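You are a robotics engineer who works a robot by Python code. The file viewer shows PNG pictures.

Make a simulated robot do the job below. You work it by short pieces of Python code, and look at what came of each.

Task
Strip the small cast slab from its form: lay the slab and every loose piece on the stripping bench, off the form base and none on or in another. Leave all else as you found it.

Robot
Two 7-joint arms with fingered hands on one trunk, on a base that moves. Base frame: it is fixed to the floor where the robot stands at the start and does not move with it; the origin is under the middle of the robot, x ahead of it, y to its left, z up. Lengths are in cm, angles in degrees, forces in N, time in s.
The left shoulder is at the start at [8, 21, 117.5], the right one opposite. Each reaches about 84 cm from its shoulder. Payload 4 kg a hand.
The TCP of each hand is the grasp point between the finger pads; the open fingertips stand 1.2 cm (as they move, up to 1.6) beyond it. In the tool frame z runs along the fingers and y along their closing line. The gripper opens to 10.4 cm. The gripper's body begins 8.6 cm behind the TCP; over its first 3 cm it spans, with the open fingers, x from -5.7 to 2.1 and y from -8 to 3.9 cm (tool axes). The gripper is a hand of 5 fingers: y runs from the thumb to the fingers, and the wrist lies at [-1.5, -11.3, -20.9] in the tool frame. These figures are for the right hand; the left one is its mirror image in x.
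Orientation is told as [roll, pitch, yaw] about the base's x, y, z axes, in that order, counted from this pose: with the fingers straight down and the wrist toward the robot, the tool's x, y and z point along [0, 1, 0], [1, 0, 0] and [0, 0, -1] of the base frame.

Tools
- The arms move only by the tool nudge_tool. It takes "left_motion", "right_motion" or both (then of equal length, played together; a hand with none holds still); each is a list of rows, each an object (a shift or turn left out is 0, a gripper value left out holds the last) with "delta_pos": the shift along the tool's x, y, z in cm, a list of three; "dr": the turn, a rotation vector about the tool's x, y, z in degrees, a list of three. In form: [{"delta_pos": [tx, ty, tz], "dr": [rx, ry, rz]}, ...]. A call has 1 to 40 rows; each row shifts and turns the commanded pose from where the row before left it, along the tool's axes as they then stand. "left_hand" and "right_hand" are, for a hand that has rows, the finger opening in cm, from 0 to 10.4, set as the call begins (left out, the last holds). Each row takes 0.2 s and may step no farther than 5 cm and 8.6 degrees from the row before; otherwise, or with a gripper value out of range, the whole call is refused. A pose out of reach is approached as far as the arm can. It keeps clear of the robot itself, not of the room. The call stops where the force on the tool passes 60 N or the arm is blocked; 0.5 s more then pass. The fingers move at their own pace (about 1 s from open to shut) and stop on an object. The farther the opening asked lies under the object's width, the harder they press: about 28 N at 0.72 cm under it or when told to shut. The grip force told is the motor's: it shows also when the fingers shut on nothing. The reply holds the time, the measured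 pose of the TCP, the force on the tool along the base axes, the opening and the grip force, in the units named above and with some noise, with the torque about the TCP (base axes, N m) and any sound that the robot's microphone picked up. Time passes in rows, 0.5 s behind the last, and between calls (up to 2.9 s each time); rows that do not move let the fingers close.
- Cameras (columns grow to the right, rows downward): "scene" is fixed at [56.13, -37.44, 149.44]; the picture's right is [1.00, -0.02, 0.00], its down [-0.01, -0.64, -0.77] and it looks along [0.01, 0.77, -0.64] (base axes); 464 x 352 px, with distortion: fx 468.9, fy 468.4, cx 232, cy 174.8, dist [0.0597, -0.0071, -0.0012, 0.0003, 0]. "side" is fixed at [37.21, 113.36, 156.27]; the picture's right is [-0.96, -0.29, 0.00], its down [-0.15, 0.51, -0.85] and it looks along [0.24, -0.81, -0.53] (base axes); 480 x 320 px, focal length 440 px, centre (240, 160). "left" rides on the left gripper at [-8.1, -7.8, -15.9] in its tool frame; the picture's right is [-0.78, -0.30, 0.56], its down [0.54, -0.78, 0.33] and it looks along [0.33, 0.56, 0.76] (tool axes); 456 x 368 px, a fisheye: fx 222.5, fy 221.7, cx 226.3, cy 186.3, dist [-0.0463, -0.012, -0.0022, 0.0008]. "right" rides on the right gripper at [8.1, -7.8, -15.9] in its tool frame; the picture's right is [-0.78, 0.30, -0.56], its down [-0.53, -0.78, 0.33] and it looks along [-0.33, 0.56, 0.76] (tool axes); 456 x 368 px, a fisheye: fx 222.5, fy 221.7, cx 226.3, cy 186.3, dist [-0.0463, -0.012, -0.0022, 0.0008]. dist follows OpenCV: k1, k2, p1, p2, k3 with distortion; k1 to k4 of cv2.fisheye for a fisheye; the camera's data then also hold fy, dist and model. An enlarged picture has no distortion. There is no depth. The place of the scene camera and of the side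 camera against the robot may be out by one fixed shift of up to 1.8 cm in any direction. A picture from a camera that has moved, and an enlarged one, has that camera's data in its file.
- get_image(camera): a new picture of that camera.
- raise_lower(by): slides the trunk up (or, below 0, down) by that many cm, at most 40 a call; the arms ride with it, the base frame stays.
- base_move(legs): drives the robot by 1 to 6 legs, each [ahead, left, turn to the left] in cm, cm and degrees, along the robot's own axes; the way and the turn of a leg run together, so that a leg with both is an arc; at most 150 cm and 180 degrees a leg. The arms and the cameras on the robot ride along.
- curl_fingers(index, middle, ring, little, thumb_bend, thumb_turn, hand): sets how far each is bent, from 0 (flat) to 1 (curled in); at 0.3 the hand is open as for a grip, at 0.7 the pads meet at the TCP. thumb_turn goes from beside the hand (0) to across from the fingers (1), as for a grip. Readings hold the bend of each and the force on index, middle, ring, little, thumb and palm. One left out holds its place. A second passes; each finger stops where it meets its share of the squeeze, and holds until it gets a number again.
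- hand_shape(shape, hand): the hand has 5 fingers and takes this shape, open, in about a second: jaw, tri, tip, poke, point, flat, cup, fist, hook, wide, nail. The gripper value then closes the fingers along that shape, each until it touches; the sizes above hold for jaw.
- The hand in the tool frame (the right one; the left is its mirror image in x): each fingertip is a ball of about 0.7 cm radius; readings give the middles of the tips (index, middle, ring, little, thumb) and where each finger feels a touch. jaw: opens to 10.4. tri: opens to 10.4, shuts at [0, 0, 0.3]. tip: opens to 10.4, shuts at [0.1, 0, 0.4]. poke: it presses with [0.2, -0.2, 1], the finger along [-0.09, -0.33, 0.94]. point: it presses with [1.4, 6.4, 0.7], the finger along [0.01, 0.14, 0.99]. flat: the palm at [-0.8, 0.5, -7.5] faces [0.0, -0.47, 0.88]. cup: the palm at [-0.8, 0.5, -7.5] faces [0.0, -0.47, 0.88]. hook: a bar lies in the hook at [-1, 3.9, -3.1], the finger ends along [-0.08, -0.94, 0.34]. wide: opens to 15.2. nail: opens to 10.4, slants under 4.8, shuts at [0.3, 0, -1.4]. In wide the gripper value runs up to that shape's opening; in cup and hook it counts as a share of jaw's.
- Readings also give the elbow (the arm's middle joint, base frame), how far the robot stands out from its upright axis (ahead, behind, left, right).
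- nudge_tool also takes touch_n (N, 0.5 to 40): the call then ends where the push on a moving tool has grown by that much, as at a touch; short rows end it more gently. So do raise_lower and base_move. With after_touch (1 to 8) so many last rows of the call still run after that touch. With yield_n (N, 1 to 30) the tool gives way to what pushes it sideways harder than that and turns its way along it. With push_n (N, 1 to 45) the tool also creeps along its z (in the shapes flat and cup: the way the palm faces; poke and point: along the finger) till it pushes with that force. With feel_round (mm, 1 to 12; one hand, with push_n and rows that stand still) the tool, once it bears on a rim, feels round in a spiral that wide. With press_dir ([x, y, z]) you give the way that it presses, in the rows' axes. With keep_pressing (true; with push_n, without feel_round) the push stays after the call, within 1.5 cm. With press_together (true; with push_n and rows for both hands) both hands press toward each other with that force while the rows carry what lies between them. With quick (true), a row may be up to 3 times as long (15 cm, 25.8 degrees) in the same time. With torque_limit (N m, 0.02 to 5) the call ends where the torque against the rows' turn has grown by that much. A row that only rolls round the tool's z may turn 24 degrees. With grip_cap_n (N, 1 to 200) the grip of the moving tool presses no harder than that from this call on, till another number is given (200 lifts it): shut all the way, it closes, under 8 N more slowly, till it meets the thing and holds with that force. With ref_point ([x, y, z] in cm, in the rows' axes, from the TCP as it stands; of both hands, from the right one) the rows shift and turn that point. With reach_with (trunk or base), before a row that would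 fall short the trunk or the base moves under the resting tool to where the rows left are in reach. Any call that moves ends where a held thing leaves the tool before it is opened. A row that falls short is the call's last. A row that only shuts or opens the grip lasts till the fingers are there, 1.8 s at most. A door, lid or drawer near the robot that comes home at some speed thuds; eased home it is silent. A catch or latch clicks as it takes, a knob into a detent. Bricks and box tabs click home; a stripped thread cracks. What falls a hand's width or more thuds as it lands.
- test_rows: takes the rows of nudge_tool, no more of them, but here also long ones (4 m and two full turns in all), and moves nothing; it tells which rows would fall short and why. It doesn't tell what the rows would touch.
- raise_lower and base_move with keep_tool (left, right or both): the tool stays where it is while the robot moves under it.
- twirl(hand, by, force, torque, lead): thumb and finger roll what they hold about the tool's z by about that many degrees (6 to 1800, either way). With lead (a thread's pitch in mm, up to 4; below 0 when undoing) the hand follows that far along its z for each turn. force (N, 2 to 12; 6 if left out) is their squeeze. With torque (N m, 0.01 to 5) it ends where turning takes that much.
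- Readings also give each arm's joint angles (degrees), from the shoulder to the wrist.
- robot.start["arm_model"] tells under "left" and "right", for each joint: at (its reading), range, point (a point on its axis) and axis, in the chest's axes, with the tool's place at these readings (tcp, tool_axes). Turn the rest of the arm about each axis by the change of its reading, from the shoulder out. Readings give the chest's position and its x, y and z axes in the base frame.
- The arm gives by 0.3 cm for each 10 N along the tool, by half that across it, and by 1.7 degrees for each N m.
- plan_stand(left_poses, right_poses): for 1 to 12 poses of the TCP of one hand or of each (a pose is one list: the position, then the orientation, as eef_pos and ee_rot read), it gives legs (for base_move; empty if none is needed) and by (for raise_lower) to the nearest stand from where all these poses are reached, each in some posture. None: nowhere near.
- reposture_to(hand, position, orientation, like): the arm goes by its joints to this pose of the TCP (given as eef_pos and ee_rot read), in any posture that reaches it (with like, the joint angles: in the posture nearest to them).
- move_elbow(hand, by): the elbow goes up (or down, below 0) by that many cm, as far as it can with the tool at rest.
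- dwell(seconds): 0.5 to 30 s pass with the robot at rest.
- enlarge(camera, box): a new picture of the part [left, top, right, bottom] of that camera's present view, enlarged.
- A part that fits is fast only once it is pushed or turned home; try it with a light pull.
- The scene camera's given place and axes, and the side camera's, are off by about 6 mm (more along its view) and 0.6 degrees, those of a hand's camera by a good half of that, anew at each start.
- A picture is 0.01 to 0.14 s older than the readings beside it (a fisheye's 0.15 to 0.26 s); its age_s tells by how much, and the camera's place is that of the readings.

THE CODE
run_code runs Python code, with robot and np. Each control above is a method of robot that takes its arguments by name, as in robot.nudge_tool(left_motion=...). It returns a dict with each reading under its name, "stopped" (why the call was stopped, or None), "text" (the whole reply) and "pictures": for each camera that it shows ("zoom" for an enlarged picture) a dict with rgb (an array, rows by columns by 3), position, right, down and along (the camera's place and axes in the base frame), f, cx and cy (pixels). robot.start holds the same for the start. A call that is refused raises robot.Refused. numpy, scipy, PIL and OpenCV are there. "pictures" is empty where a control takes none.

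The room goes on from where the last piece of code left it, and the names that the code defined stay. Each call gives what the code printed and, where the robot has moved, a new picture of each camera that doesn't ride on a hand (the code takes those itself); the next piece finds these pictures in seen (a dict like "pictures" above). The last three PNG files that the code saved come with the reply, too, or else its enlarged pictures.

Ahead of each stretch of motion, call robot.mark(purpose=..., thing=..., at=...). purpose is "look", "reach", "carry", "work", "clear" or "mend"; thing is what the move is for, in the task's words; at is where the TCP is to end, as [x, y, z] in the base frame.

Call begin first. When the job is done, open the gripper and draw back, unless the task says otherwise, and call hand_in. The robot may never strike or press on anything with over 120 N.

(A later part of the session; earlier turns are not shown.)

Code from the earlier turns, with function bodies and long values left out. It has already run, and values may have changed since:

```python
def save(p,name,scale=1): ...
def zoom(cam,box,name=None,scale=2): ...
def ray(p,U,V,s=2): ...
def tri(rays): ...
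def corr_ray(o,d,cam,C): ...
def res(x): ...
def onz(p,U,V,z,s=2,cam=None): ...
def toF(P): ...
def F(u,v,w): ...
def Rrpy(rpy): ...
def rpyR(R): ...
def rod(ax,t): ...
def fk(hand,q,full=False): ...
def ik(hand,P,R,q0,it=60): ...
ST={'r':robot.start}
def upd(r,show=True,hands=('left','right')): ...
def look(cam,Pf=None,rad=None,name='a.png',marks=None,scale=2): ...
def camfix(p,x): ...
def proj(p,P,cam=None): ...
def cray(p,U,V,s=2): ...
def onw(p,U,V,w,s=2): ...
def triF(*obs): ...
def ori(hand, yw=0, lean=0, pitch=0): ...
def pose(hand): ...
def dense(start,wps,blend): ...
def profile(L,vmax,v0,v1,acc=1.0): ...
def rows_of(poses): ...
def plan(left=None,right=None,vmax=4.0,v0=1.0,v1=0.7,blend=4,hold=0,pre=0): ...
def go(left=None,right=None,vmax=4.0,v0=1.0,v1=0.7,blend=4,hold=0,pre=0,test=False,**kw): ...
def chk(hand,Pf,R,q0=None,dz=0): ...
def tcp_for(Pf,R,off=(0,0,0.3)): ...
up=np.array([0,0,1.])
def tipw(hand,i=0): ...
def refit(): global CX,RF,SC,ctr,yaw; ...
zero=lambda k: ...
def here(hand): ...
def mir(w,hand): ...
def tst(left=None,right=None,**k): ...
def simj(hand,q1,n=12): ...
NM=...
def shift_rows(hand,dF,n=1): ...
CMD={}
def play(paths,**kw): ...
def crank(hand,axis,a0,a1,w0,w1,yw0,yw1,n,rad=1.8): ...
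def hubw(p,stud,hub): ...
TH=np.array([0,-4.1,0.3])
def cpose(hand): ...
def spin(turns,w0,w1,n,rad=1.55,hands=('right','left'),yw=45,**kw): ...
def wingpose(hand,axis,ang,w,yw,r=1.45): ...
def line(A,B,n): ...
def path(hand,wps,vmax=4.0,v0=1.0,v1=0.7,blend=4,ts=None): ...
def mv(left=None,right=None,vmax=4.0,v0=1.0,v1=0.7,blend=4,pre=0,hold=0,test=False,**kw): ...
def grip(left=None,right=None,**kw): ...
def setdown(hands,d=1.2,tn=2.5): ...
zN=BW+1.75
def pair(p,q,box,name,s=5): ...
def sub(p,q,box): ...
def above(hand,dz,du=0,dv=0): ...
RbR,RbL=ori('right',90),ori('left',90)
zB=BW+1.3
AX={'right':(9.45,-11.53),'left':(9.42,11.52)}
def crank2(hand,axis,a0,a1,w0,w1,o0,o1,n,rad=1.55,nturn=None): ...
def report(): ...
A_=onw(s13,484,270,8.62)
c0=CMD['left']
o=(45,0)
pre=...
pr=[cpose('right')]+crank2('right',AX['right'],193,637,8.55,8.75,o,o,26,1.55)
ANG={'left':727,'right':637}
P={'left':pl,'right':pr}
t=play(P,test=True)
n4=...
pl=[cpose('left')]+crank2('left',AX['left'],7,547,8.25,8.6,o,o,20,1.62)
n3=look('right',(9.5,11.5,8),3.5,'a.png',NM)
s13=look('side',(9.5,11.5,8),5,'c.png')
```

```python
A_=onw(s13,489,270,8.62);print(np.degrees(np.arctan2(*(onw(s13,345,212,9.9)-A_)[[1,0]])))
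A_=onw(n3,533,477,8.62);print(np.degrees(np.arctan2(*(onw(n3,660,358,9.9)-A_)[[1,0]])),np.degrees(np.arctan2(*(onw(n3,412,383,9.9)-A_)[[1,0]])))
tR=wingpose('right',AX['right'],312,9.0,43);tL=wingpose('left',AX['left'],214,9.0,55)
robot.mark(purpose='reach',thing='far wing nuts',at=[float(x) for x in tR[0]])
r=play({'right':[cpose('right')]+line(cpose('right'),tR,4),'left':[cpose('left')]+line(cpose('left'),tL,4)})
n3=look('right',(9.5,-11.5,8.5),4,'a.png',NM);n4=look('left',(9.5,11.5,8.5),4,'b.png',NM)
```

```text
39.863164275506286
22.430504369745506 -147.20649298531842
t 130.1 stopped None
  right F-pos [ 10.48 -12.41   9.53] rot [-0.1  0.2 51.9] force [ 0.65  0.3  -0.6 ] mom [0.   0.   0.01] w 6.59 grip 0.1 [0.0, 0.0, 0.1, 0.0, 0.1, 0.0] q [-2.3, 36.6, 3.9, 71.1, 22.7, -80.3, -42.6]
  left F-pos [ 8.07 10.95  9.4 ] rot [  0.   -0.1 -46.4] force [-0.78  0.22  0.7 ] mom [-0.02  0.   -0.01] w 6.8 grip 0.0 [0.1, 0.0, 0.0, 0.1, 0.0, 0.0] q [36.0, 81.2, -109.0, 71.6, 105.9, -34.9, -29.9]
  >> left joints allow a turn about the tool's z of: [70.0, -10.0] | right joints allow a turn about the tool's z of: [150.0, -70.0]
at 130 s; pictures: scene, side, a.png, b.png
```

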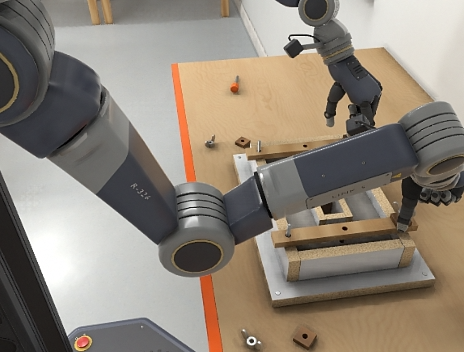

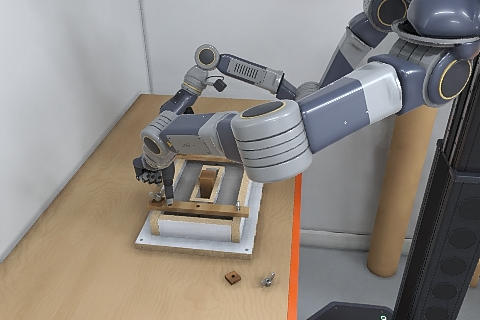

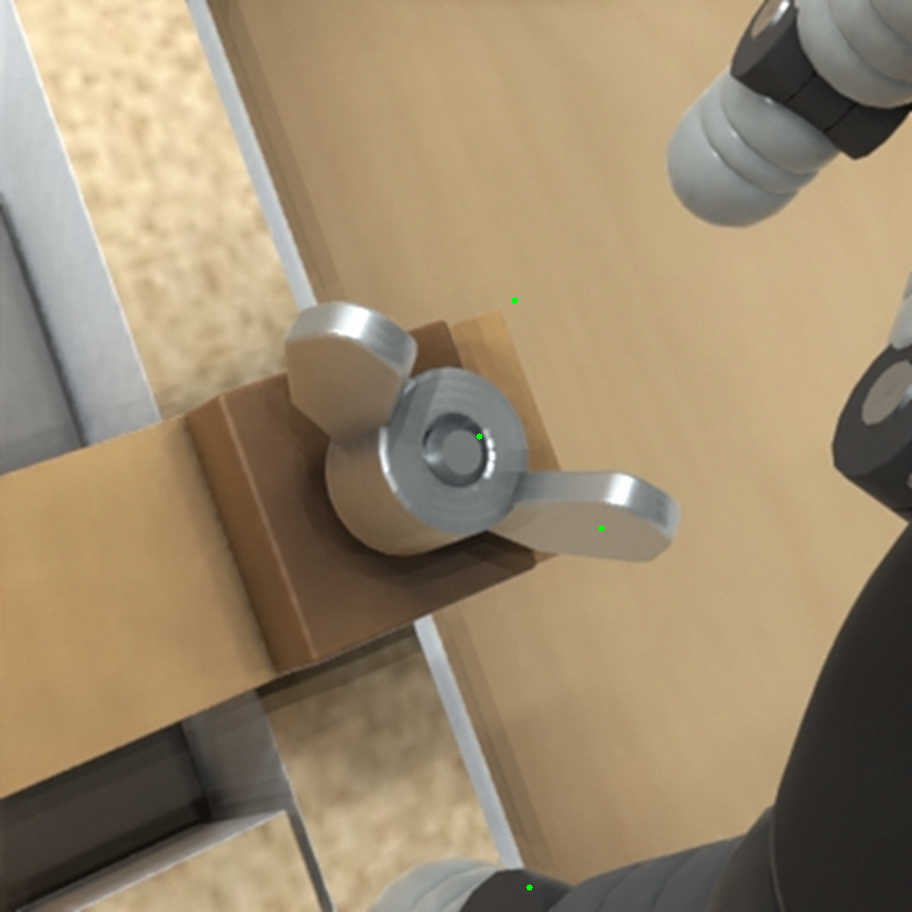

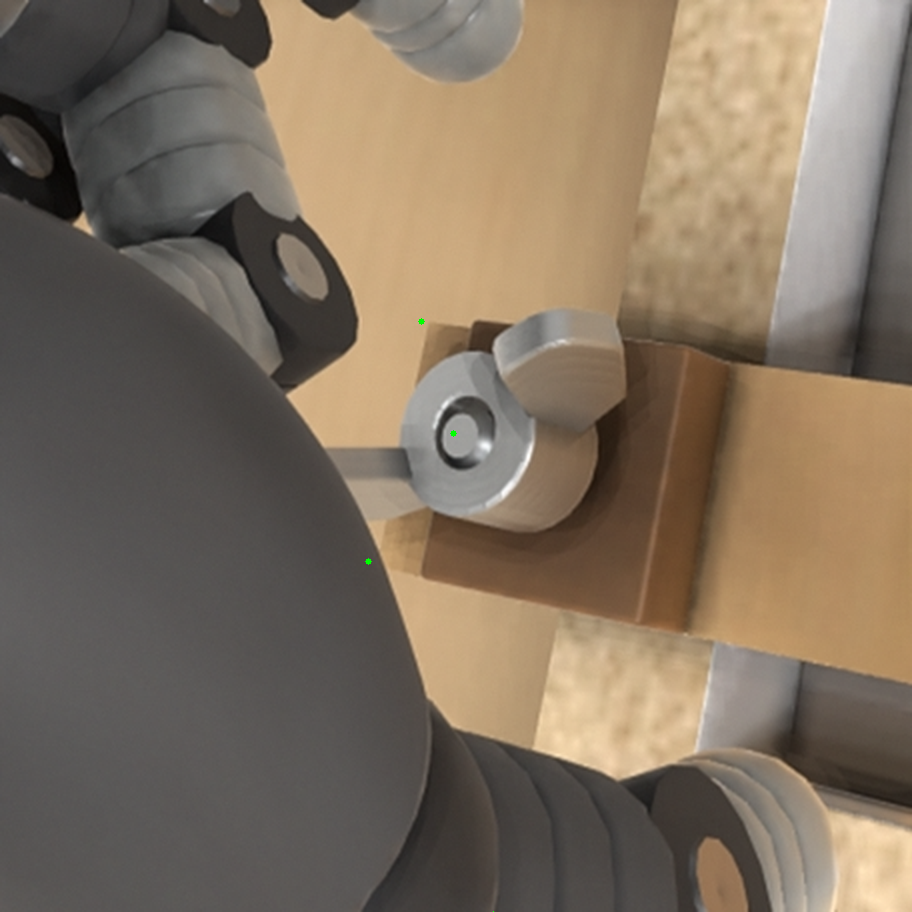

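```python
aR=onw(n3,461,452,8.62);aL=onw(n4,460,435,8.62)
angR=np.degrees(np.arctan2(*(onw(n3,622,487,9.9)-aR)[[1,0]]));angL=np.degrees(np.arctan2(*(onw(n4,550,325,9.9)-aL)[[1,0]]));print(aR,aL,angR,angL)
tR=wingpose('right',aR,angR,9.0,43);tL=wingpose('left',aL,angL,9.0,55)
print(toF(tR[0])-here('right'),toF(tL[0])-here('left'))
r=play({'right':[pose('right'),tR]+[tR]*11,'left':[pose('left'),tL]+[tL]*11},left_hand=0.0,right_hand=0.0,grip_cap_n=12)
print(r['right_fingertips'],r['left_fingertips'])
if min(r['left_finger_force'],r['right_finger_force'])>5:
    robot.mark(purpose='work',thing='far wing nuts',at=list(F(*above('right',2.5))))
    r=mv([(above('left',2.5),)],[(above('right',2.5),)],vmax=0.5,v0=.25,v1=.5,touch_n=4)
n3=look('right',(9.5,-11.5,9.5),4.5,'a.png',NM);n4=look('left',(9.5,11.5,9.5),4.5,'b.png',NM);s13=look('side',(9.5,11.5,9),5,'c.png')
```

```text
[  9.26 -11.59   8.62] [ 9.42 11.53  8.62] -53.20948326273994 -150.24085569633166
[-0.35 -0.34 -0.18] [ 0.09 -0.14 -0.05]
t 133.0 stopped None
  right F-pos [ 10.13 -12.89   9.35] rot [-0.1 -0.5 51.8] force [ 1.73 -0.57  1.  ] mom [-0.03 -0.04 -0.01] w 0.12 grip 7.1 [6.0, 0.0, 0.0, 0.0, 4.7, 0.0] q [-1.8, 35.5, 4.3, 72.3, 23.3, -80.1, -43.4]
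  left F-pos [ 8.13 10.88  9.38] rot [  0.   -0.1 -46.3] force [-0.1   0.02  0.9 ] mom [-0.03 -0.02  0.  ] w 0.13 grip 11.7 [9.0, 0.0, 0.1, 0.0, 9.4, 0.0] q [35.7, 81.2, -108.9, 71.4, 105.9, -34.9, -29.7]
  >> left joints allow a turn about the tool's z of: [70.0, -10.0] | right joints allow a turn about the tool's z of: [150.0, -70.0]
[[0.22, 0.28, 0.4], [-0.86, -0.25, -5.2], [-2.39, -0.74, -6.01], [-3.5, -0.84, -6.61], [0.03, -1.4, 0.38]] [[-0.44, 0.17, 0.39], [0.92, -0.38, -4.98], [2.51, -0.7, -5.71], [3.53, -0.84, -6.36], [-0.01, -1.0, 0.24]]
t 134.7 stopped None
  left F-pos [ 8.21 10.73 11.92] rot [  0.   -0.1 -46.3] force [ 0.02  0.81 -0.2 ] mom [ 0.01  0.03 -0.03] w 0.0 grip 12.0 [10.5, 0.0, 0.1, 0.0, 10.6, 0.1] q [36.1, 84.2, -108.2, 73.1, 107.2, -36.2, -28.4]
  right F-pos [ 10.04 -12.75  11.57] rot [-0.2 -0.4 51.9] force [ 0.02  0.81 -0.2 ] mom [ 0.05  0.   -0.01] w 0.01 grip 5.9 [5.5, 0.1, 0.1, 0.1, 5.5, 0.1] q [-1.7, 36.9, 4.1, 74.1, 23.2, -83.2, -42.1]
  >> left joints allow a turn about the tool's z of: [80.0, -10.0] | right joints allow a turn about the tool's z of: [160.0, -80.0]
at 135 s; pictures: scene, side, a.png, b.png, c.png
```

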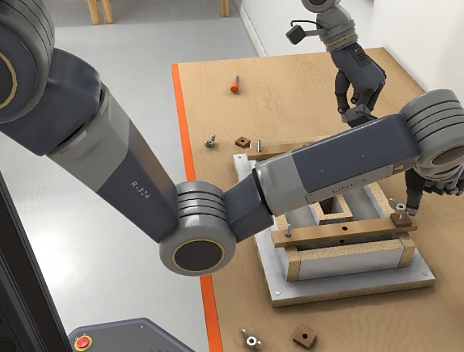

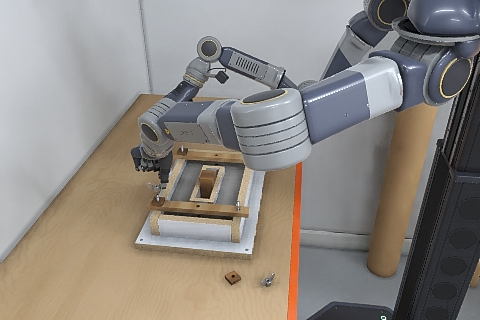

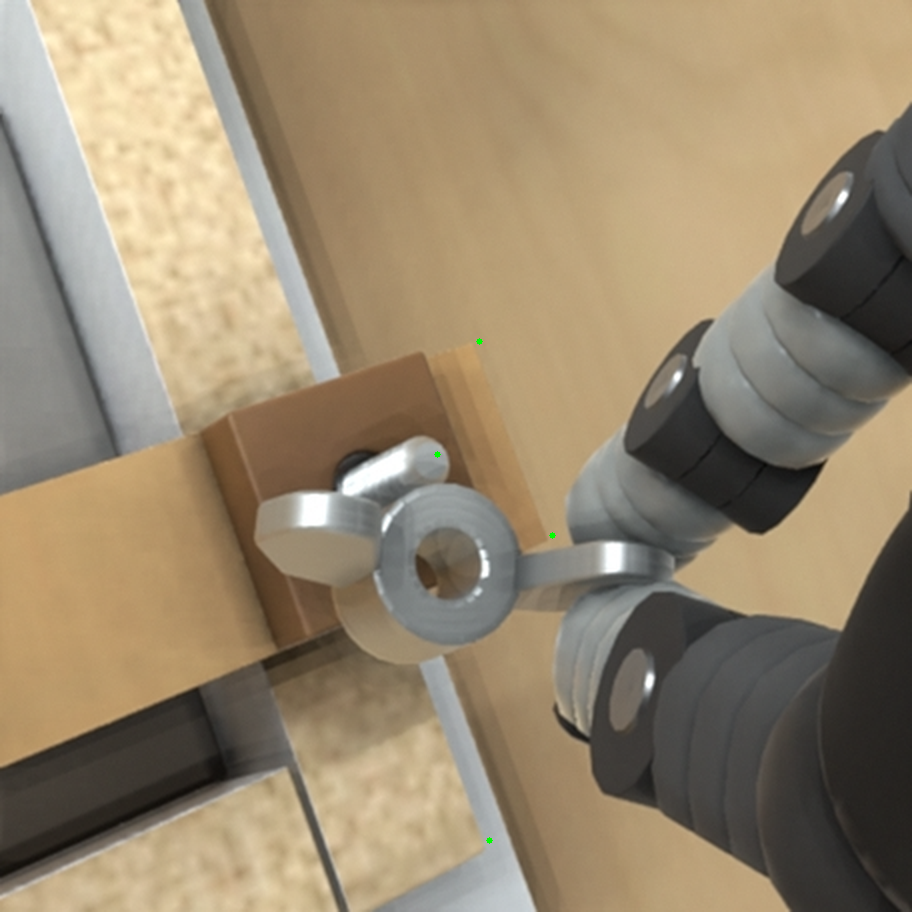

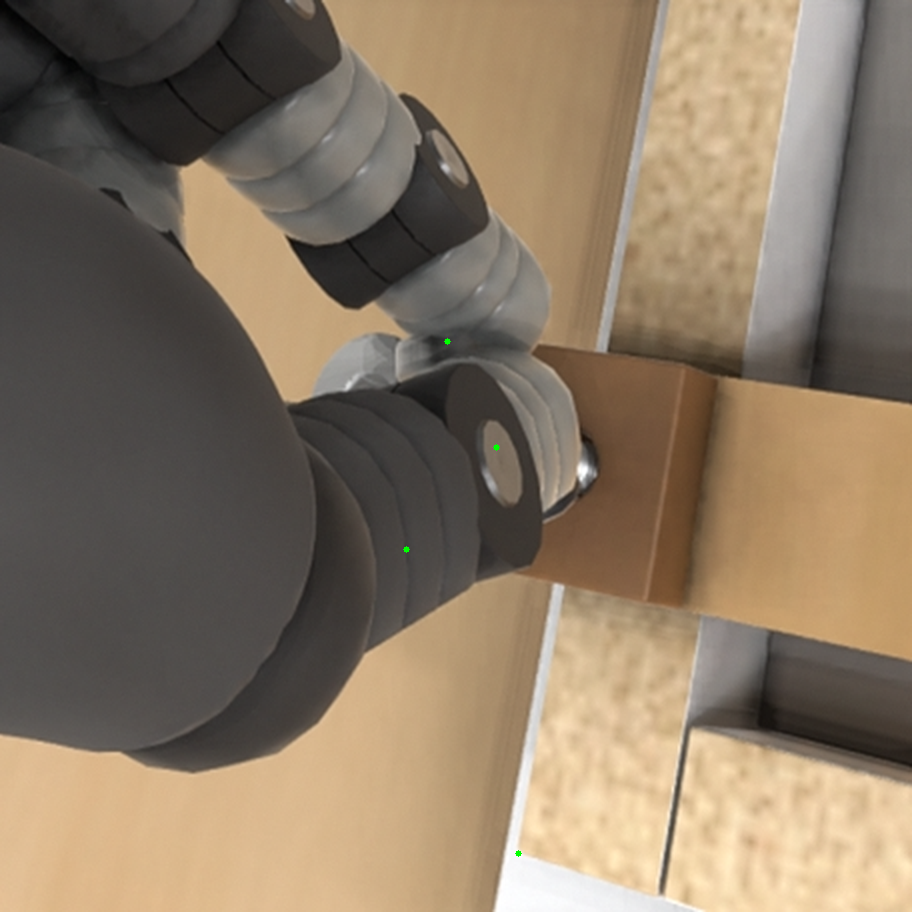

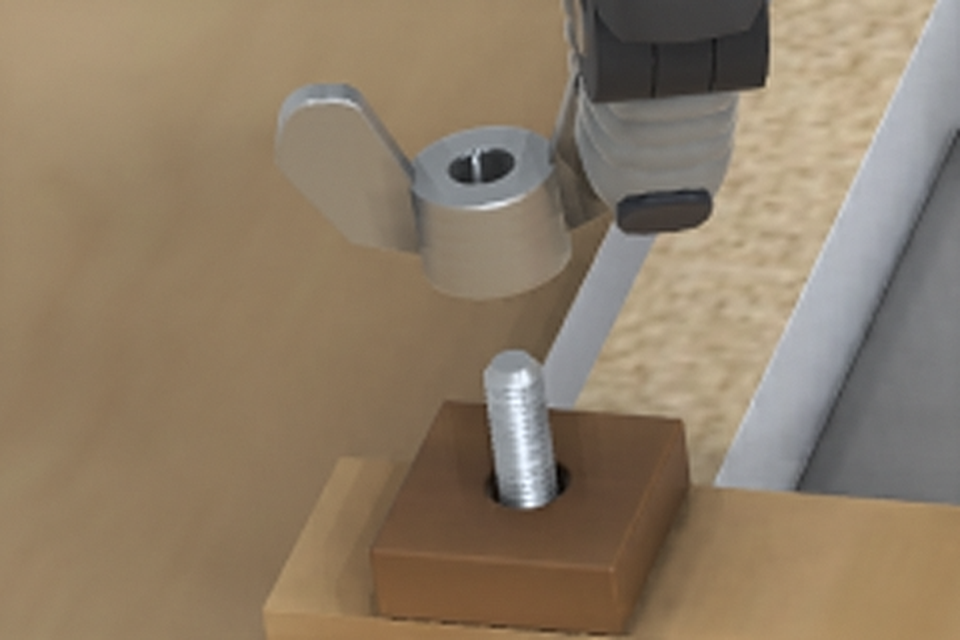

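```python
tR=np.array([11,-26,zN]);tL=np.array([9,24,zN])
robot.mark(purpose='carry',thing='far wing nuts',at=list(F(*tR)))
r=mv(left=[((9,23,11.8),ori('left',50),6),(tL+0.5*up,ori('left',45))],right=[((11,-25,11.6),ori('right',38),6),(tR+0.5*up,ori('right',35))],v1=0.5,vmax=3.5)
if r:
    r=setdown(['left','right'],0.5,2.0)
    robot.mark(purpose='clear',thing='far wing nuts',at=list(F(*(tR+3*up))))
    r=grip(3.9,3.9)
    n3=look('right',tR,7,'a.png');n4=look('left',tL,7,'b.png')
```

```text
t 137.3 stopped None
  left F-pos [ 9.06 23.93  0.48] rot [ -0.1   0.3 -36.1] force [-1.35 -0.2   0.3 ] mom [ 0.    0.02 -0.01] w 0.01 grip 11.7 [10.7, 0.0, 0.0, 0.1, 10.7, 0.1] q [46.6, 68.4, -106.8, 57.3, 109.5, -35.4, -49.3]
  right F-pos [ 10.99 -26.3    0.37] rot [ 0.4  0.2 43.8] force [ 0.2  -0.03 -0.7 ] mom [-0.01 -0.01  0.  ] w 0.23 grip 5.5 [4.1, 0.1, 0.1, 0.0, 4.1, 0.0] q [11.6, 34.9, 9.2, 56.9, 26.0, -70.6, -58.9]
  >> left joints allow a turn about the tool's z of: [50.0, -10.0] | right joints allow a turn about the tool's z of: [140.0, -50.0]
t 138.2 stopped None
  left F-pos [ 8.96 23.9  -0.09] rot [ -0.1   0.3 -36.1] force [0.51 0.02 0.  ] mom [-0.01  0.   -0.03] w 0.01 grip 12.2 [10.8, 0.0, 0.0, 0.0, 10.7, 0.0] q [46.4, 67.5, -106.4, 56.4, 109.5, -35.4, -50.1]
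  right F-pos [ 10.94 -26.17  -0.12] rot [ 0.4  0.1 43.8] force [ 0.73 -0.52  0.4 ] mom [0.01 0.01 0.02] w 0.26 grip 5.5 [4.2, 0.1, 0.0, 0.0, 4.3, 0.0] q [11.6, 35.0, 9.2, 55.5, 26.1, -69.6, -59.5]
  >> left joints allow a turn about the tool's z of: [50.0, -10.0] | right joints allow a turn about the tool's z of: [140.0, -50.0]
t 139.9 stopped None
  left F-pos [ 8.98 23.89 -0.13] rot [ -0.1   0.3 -36.1] force [ 0.96 -0.35  0.3 ] mom [0.05 0.   0.01] w 3.95 grip 0.0 [0.0, 0.0, 0.0, 0.1, 0.0, 0.1] q [46.3, 67.5, -106.5, 56.4, 109.5, -35.3, -50.1]
  right F-pos [ 10.94 -26.16  -0.14] rot [ 0.4  0.2 43.8] force [0.09 0.59 0.7 ] mom [0.01 0.01 0.  ] w 4.15 grip 0.1 [0.0, 0.0, 0.0, 0.0, 0.0, 0.1] q [11.6, 35.0, 9.2, 55.5, 26.1, -69.6, -59.5]
  >> left joints allow a turn about the tool's z of: [50.0, -10.0] | right joints allow a turn about the tool's z of: [140.0, -50.0]
at 140 s; pictures: scene, side, a.png, b.png
```

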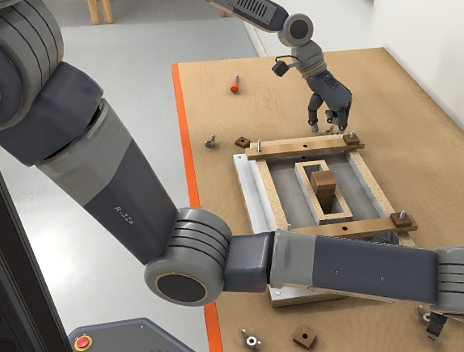

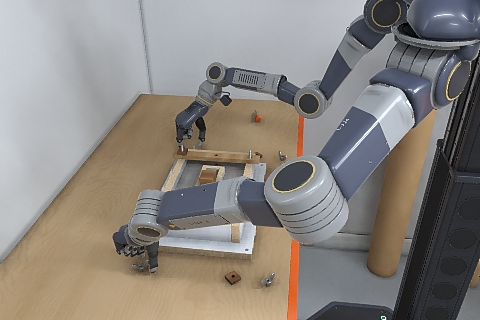

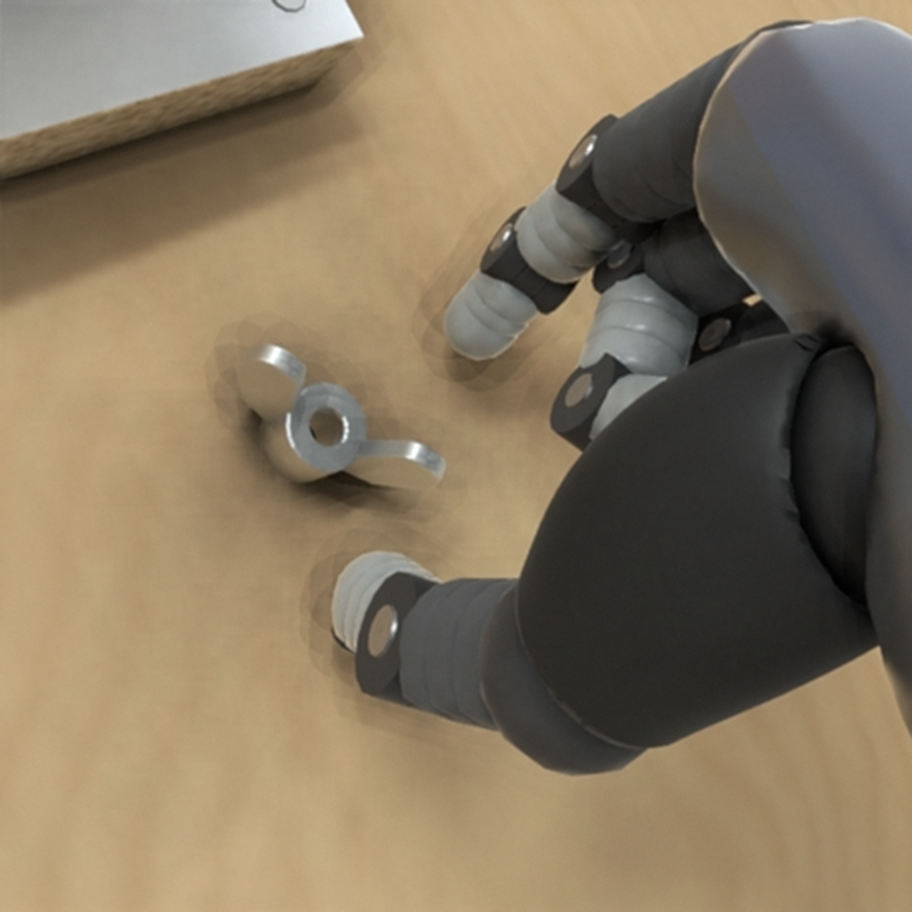

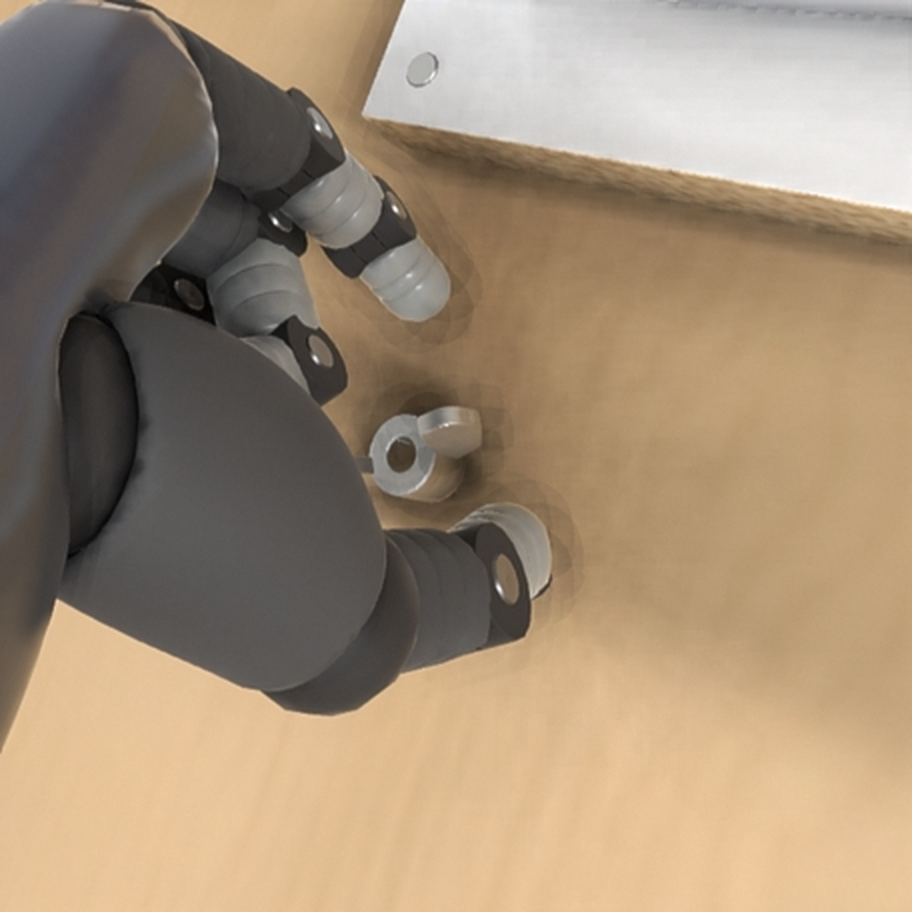

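```python
kR=tcp_for((9.45,-11.54,6.82),RbR,(0,0,.35));kL=tcp_for((9.45,11.52,6.82),RbL,(0,0,.35))
robot.mark(purpose='reach',thing='far spacer blocks',at=list(F(*kR)))
r=mv(left=[(above('left',8,0,-1),None,4),(kL+[0,2,5],ori('left',85),3),(kL+1.8*up,RbL)],right=[(above('right',8,0,1),None,4),(kR+[0,-2,5],ori('right',85),3),(kR+1.8*up,RbR)])
if r: n3=look('right',(9.5,-11.5,7.5),5,'a.png',NM);n4=look('left',(9.5,11.5,7.5),5,'b.png',NM)
```

```text
t 142.9 stopped None
  left F-pos [ 9.32 11.47  8.77] rot [  0.    0.1 -81.4] force [ 0.14 -0.43 -0.6 ] mom [-0.03  0.   -0.02] w 3.95 grip 0.1 [0.0, 0.0, 0.0, 0.0, 0.0, 0.0] q [25.3, 75.2, -94.7, 44.7, 120.2, -66.6, -82.0]
  right F-pos [  9.52 -11.53   8.8 ] rot [ 0.   0.  98.7] force [-0.03 -0.2   0.3 ] mom [ 0.01  0.04 -0.01] w 4.15 grip 0.1 [0.0, 0.0, 0.0, 0.0, 0.0, 0.1] q [2.5, 52.1, -1.4, 45.0, 38.2, -96.1, -86.7]
  >> left joints allow a turn about the tool's z of: [30.0, -40.0] | right joints allow a turn about the tool's z of: [200.0, -30.0]
at 143 s; pictures: scene, side, a.png, b.png
```

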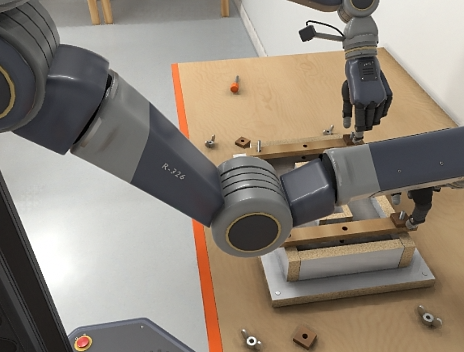

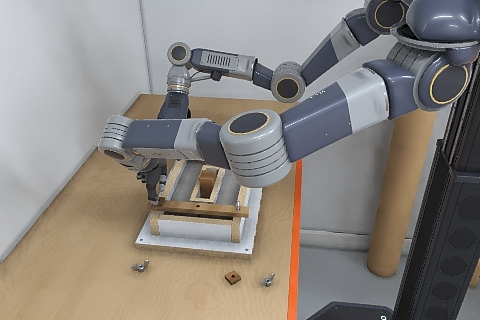

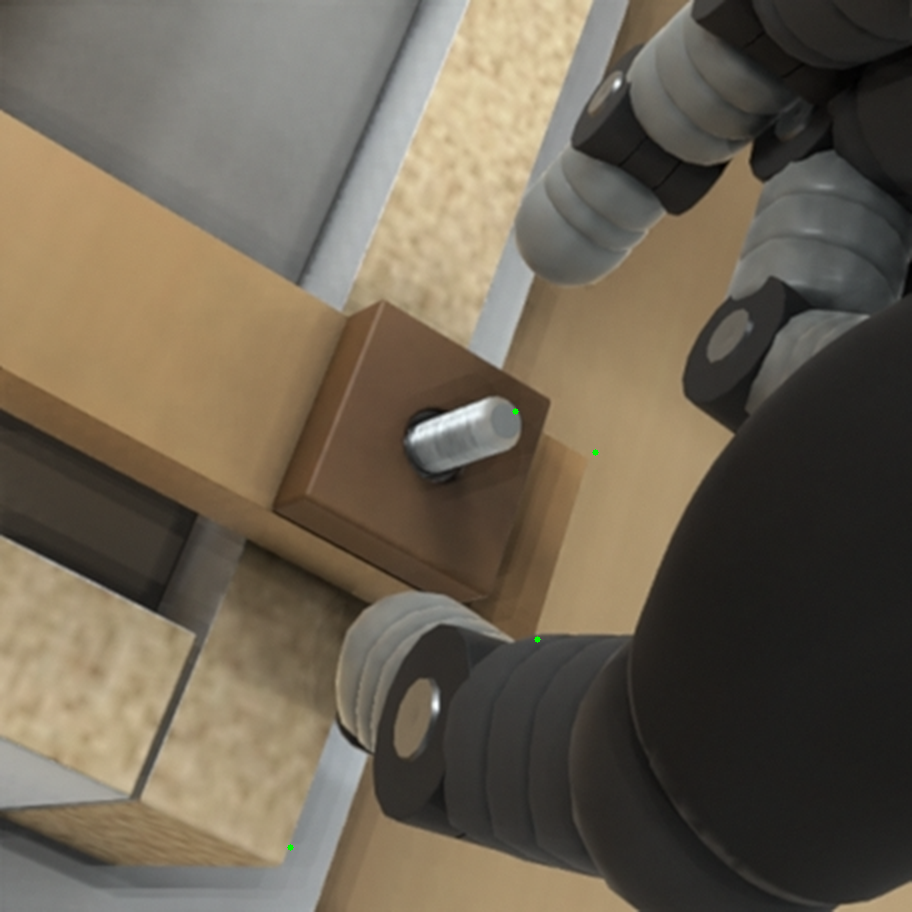

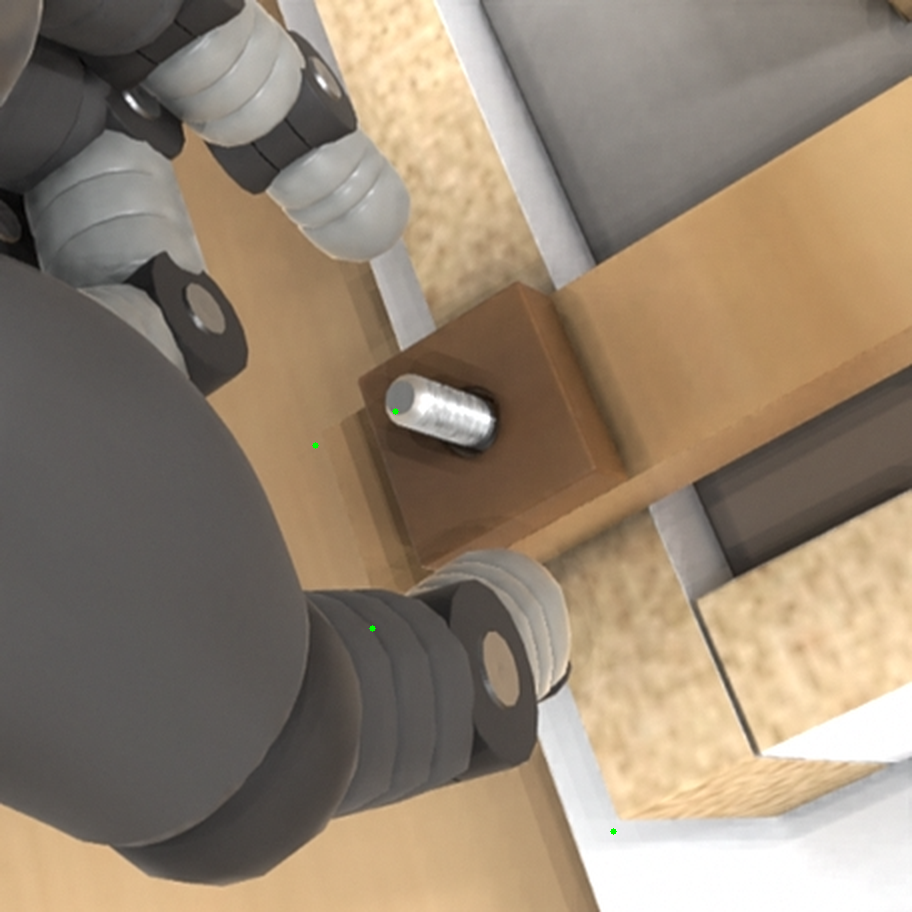

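```python
aR=onw(n3,504,420,8.62);aL=onw(n4,400,396,8.62);print(aR,aL)
kR=tcp_for((9.38,-11.6,6.82),RbR,(0,0,.35));kL=tcp_for((9.4,11.42,6.82),RbL,(0,0,.35))
r=mv([(kL,RbL)],[(kR,RbR)],vmax=0.8,v0=.8,v1=.5)
r=grip(0.0,0.0,grip_cap_n=10);print(r['right_fingertips'],r['left_fingertips'])
if min(r['left_finger_force'],r['right_finger_force'])>5 and min(r['left_width'],r['right_width'])>1.5:
    robot.mark(purpose='work',thing='far spacer blocks',at=list(F(*above('right',3.4))))
    r=mv([(above('left',3.4),)],[(above('right',3.4),)],vmax=0.5,v0=.3,v1=.5,touch_n=4)
n3=look('right',(9.5,-11.5,8.5),5,'a.png',NM);n4=look('left',(9.5,11.5,8.5),5,'b.png',NM);s13=look('side',(9.5,11.5,9),6,'c.png')
```

```text
[  9.4  -11.69   8.62] [ 9.38 11.39  8.62]
t 143.9 stopped None
  left F-pos [ 9.36 11.52  7.31] rot [  0.1   0.1 -81.3] force [-0.18  0.13  1.  ] mom [ 0.03 -0.01 -0.02] w 3.95 grip 0.0 [0.1, 0.0, 0.0, 0.0, 0.1, 0.1] q [24.3, 73.4, -94.2, 42.4, 119.7, -66.2, -83.7]
  right F-pos [  9.42 -11.58   7.11] rot [ 0.1  0.  98.6] force [-0.07  0.21  0.1 ] mom [ 0.04 -0.01 -0.01] w 4.15 grip 0.0 [0.1, 0.0, 0.0, 0.1, 0.0, 0.0] q [2.5, 51.3, -1.5, 43.2, 38.1, -94.1, -88.1]
  >> left joints allow a turn about the tool's z of: [30.0, -40.0] | right joints allow a turn about the tool's z of: [200.0, -30.0]
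t 145.6 stopped None
  left F-pos [ 9.36 11.53  7.33] rot [  0.1   0.1 -81.3] force [-0.14 -0.28  0.1 ] mom [ 0.02 -0.01 -0.05] w 2.42 grip 10.0 [8.5, 0.0, 0.0, 0.0, 8.5, 0.0] q [24.3, 73.5, -94.3, 42.5, 119.7, -66.2, -83.6]
  right F-pos [  9.41 -11.67   7.29] rot [ 0.   0.  98.6] force [0.44 0.24 0.2 ] mom [-0.02  0.01 -0.01] w 2.07 grip 10.1 [8.8, 0.0, 0.0, 0.0, 8.8, 0.0] q [2.5, 51.1, -1.4, 43.6, 38.2, -94.3, -88.1]
  >> left joints allow a turn about the tool's z of: [30.0, -40.0] | right joints allow a turn about the tool's z of: [200.0, -30.0]
[[-0.03, 1.91, 0.33], [-0.79, -0.33, -5.3], [-2.43, -0.71, -6.0], [-3.61, -0.76, -6.56], [0.06, -1.69, 0.29]] [[-0.08, 1.81, 0.39], [0.83, -0.34, -5.29], [2.53, -0.73, -6.05], [3.56, -0.83, -6.79], [-0.03, -1.83, 0.33]]
t 147.7 stopped None
  left F-pos [ 9.44 11.56 10.74] rot [  0.1   0.1 -81.3] force [ 0.53 -0.49  0.5 ] mom [ 0.01 -0.04 -0.01] w 2.41 grip 10.0 [8.9, 0.0, 0.1, 0.0, 8.8, 0.1] q [25.9, 77.0, -94.1, 46.2, 120.3, -67.6, -80.2]
  right F-pos [  9.29 -11.52  10.7 ] rot [ 0.   0.  98.6] force [-0.08 -0.49 -1.  ] mom [0.01 0.06 0.02] w 2.24 grip 9.5 [9.1, 0.0, 0.0, 0.0, 9.2, 0.1] q [2.4, 52.5, -1.3, 47.7, 38.4, -98.6, -84.6]
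  >> left joints allow a turn about the tool's z of: [30.0, -40.0] | right joints allow a turn about the tool's z of: [210.0, -30.0]
at 148 s; pictures: scene, side, a.png, b.png, c.png
```

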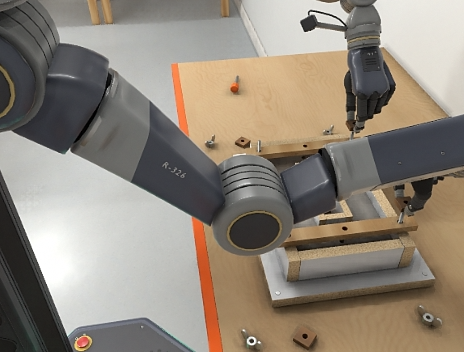

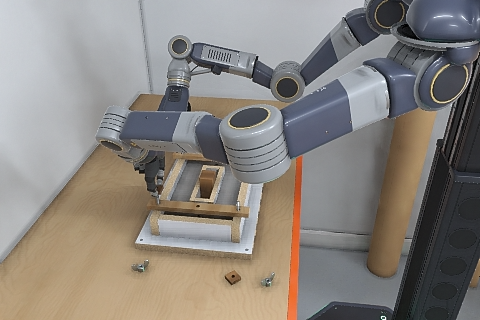

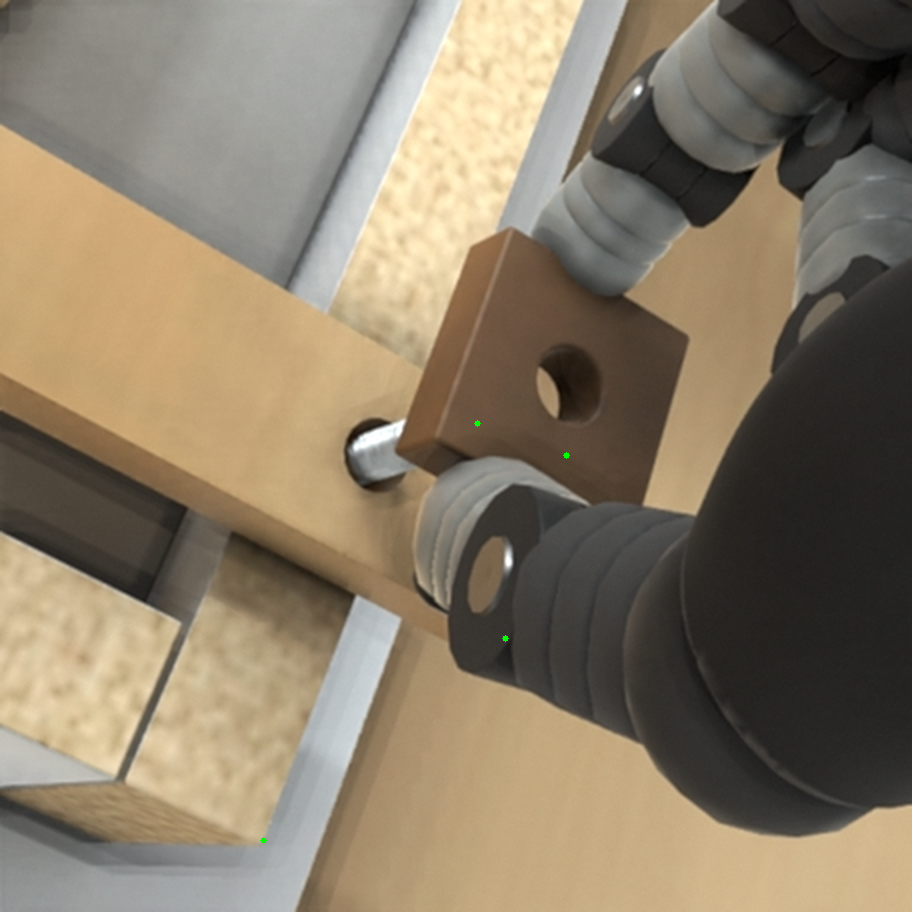

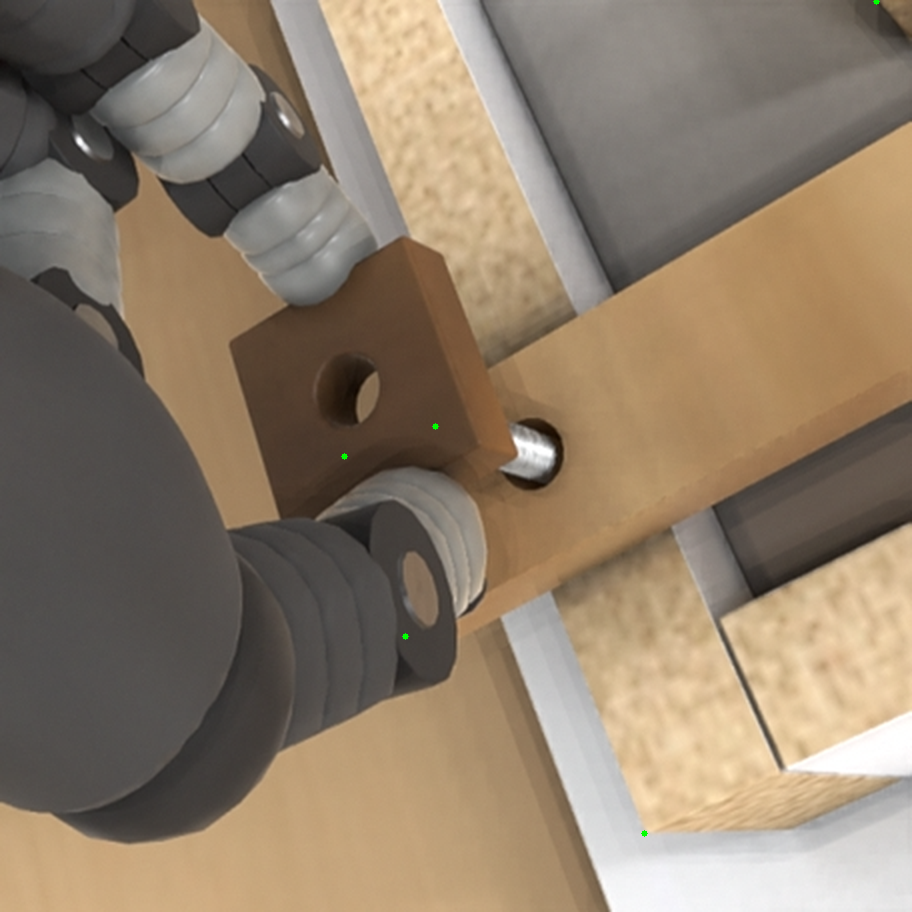

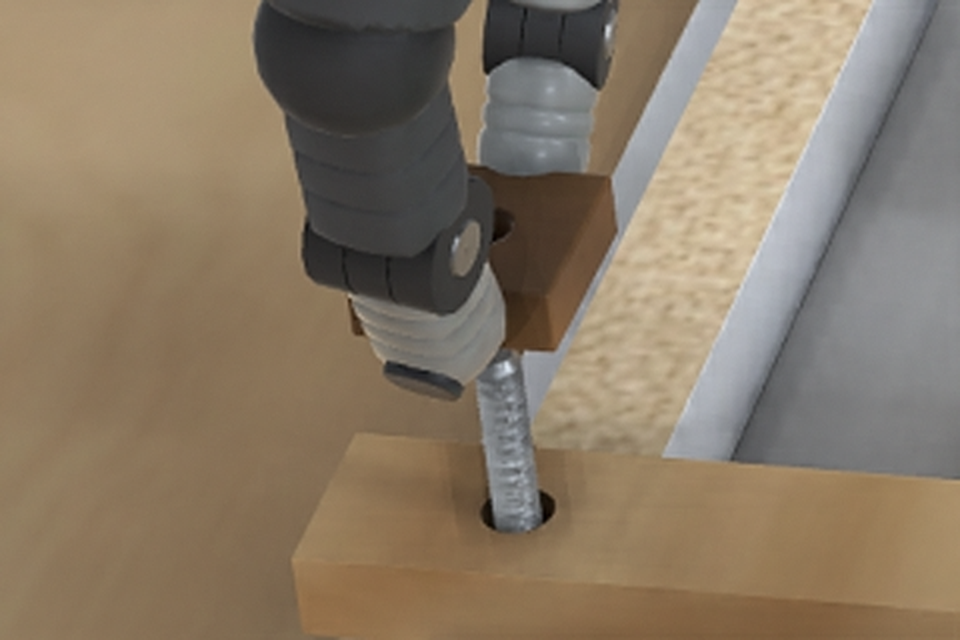

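```python
tR=np.array([2,-25,zB]);tL=np.array([2,25,zB])
robot.mark(purpose='carry',thing='far spacer blocks',at=list(F(*tR)))
r=mv(left=[((4,24,11),ori('left',68),6),(tL+0.45*up,ori('left',60))],right=[((4,-24,11),ori('right',68),6),(tR+0.45*up,ori('right',60))],v1=0.5)
if r:
    r=setdown(['left','right'],0.5,2.0)
    robot.mark(purpose='clear',thing='far spacer blocks',at=list(F(*(tR+3*up))))
    r=grip(3.9,3.9)
    n3=look('right',tR,7,'a.png');n4=look('left',tL,7,'b.png')
```

```text
t 150.1 stopped None
  left F-pos [ 1.95 25.07 -0.19] rot [ -0.1   0.2 -50.9] force [0.81 0.68 0.  ] mom [ 0.    0.01 -0.02] w 2.41 grip 9.8 [9.1, 0.0, 0.1, 0.1, 9.0, 0.1] q [58.0, 66.0, -107.7, 67.0, 110.2, -43.3, -66.1]
  right F-pos [  2.05 -25.13  -0.2 ] rot [-0.2  0.1 68.6] force [ 0.01 -0.61 -0.1 ] mom [ 0.01  0.02 -0.01] w 2.24 grip 9.7 [9.1, 0.0, 0.0, 0.0, 9.1, 0.0] q [16.5, 26.0, 6.1, 68.5, 33.9, -88.1, -81.0]
  >> left joints allow a turn about the tool's z of: [110.0, -20.0] | right joints allow a turn about the tool's z of: [230.0, -110.0]
t 150.9 stopped None
  left F-pos [ 1.79 24.85 -0.62] rot [ -0.1   0.2 -51. ] force [ 0.18 -0.13  0.5 ] mom [0.04 0.   0.05] w 2.41 grip 9.7 [9.1, 0.0, 0.0, 0.0, 9.0, 0.0] q [57.6, 65.4, -107.6, 66.3, 110.1, -43.2, -66.6]
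  right F-pos [  1.94 -25.1   -0.63] rot [-0.2  0.1 68.7] force [-0.18 -0.48  0.2 ] mom [ 0.02  0.02 -0.03] w 2.24 grip 10.3 [9.1, 0.0, 0.1, 0.0, 9.1, 0.1] q [16.6, 25.9, 6.1, 67.7, 33.9, -87.5, -81.6]
  >> left joints allow a turn about the tool's z of: [100.0, -20.0] | right joints allow a turn about the tool's z of: [230.0, -100.0]
t 152.4 stopped None
  left F-pos [ 1.77 24.87 -0.62] rot [ -0.1   0.1 -51. ] force [0.67 0.4  0.4 ] mom [-0.02 -0.02 -0.02] w 4.0 grip 0.1 [0.1, 0.0, 0.0, 0.0, 0.1, 0.0] q [57.6, 65.4, -107.6, 66.3, 110.1, -43.2, -66.6]
  right F-pos [  1.93 -25.09  -0.63] rot [-0.2  0.1 68.7] force [ 0.04 -0.41  0.1 ] mom [0.02 0.02 0.01] w 3.88 grip 0.0 [0.1, 0.0, 0.1, 0.0, 0.0, 0.0] q [16.6, 25.9, 6.1, 67.8, 33.9, -87.5, -81.5]
  >> left joints allow a turn about the tool's z of: [100.0, -20.0] | right joints allow a turn about the tool's z of: [230.0, -100.0]
at 152 s; pictures: scene, side, a.png, b.png
```

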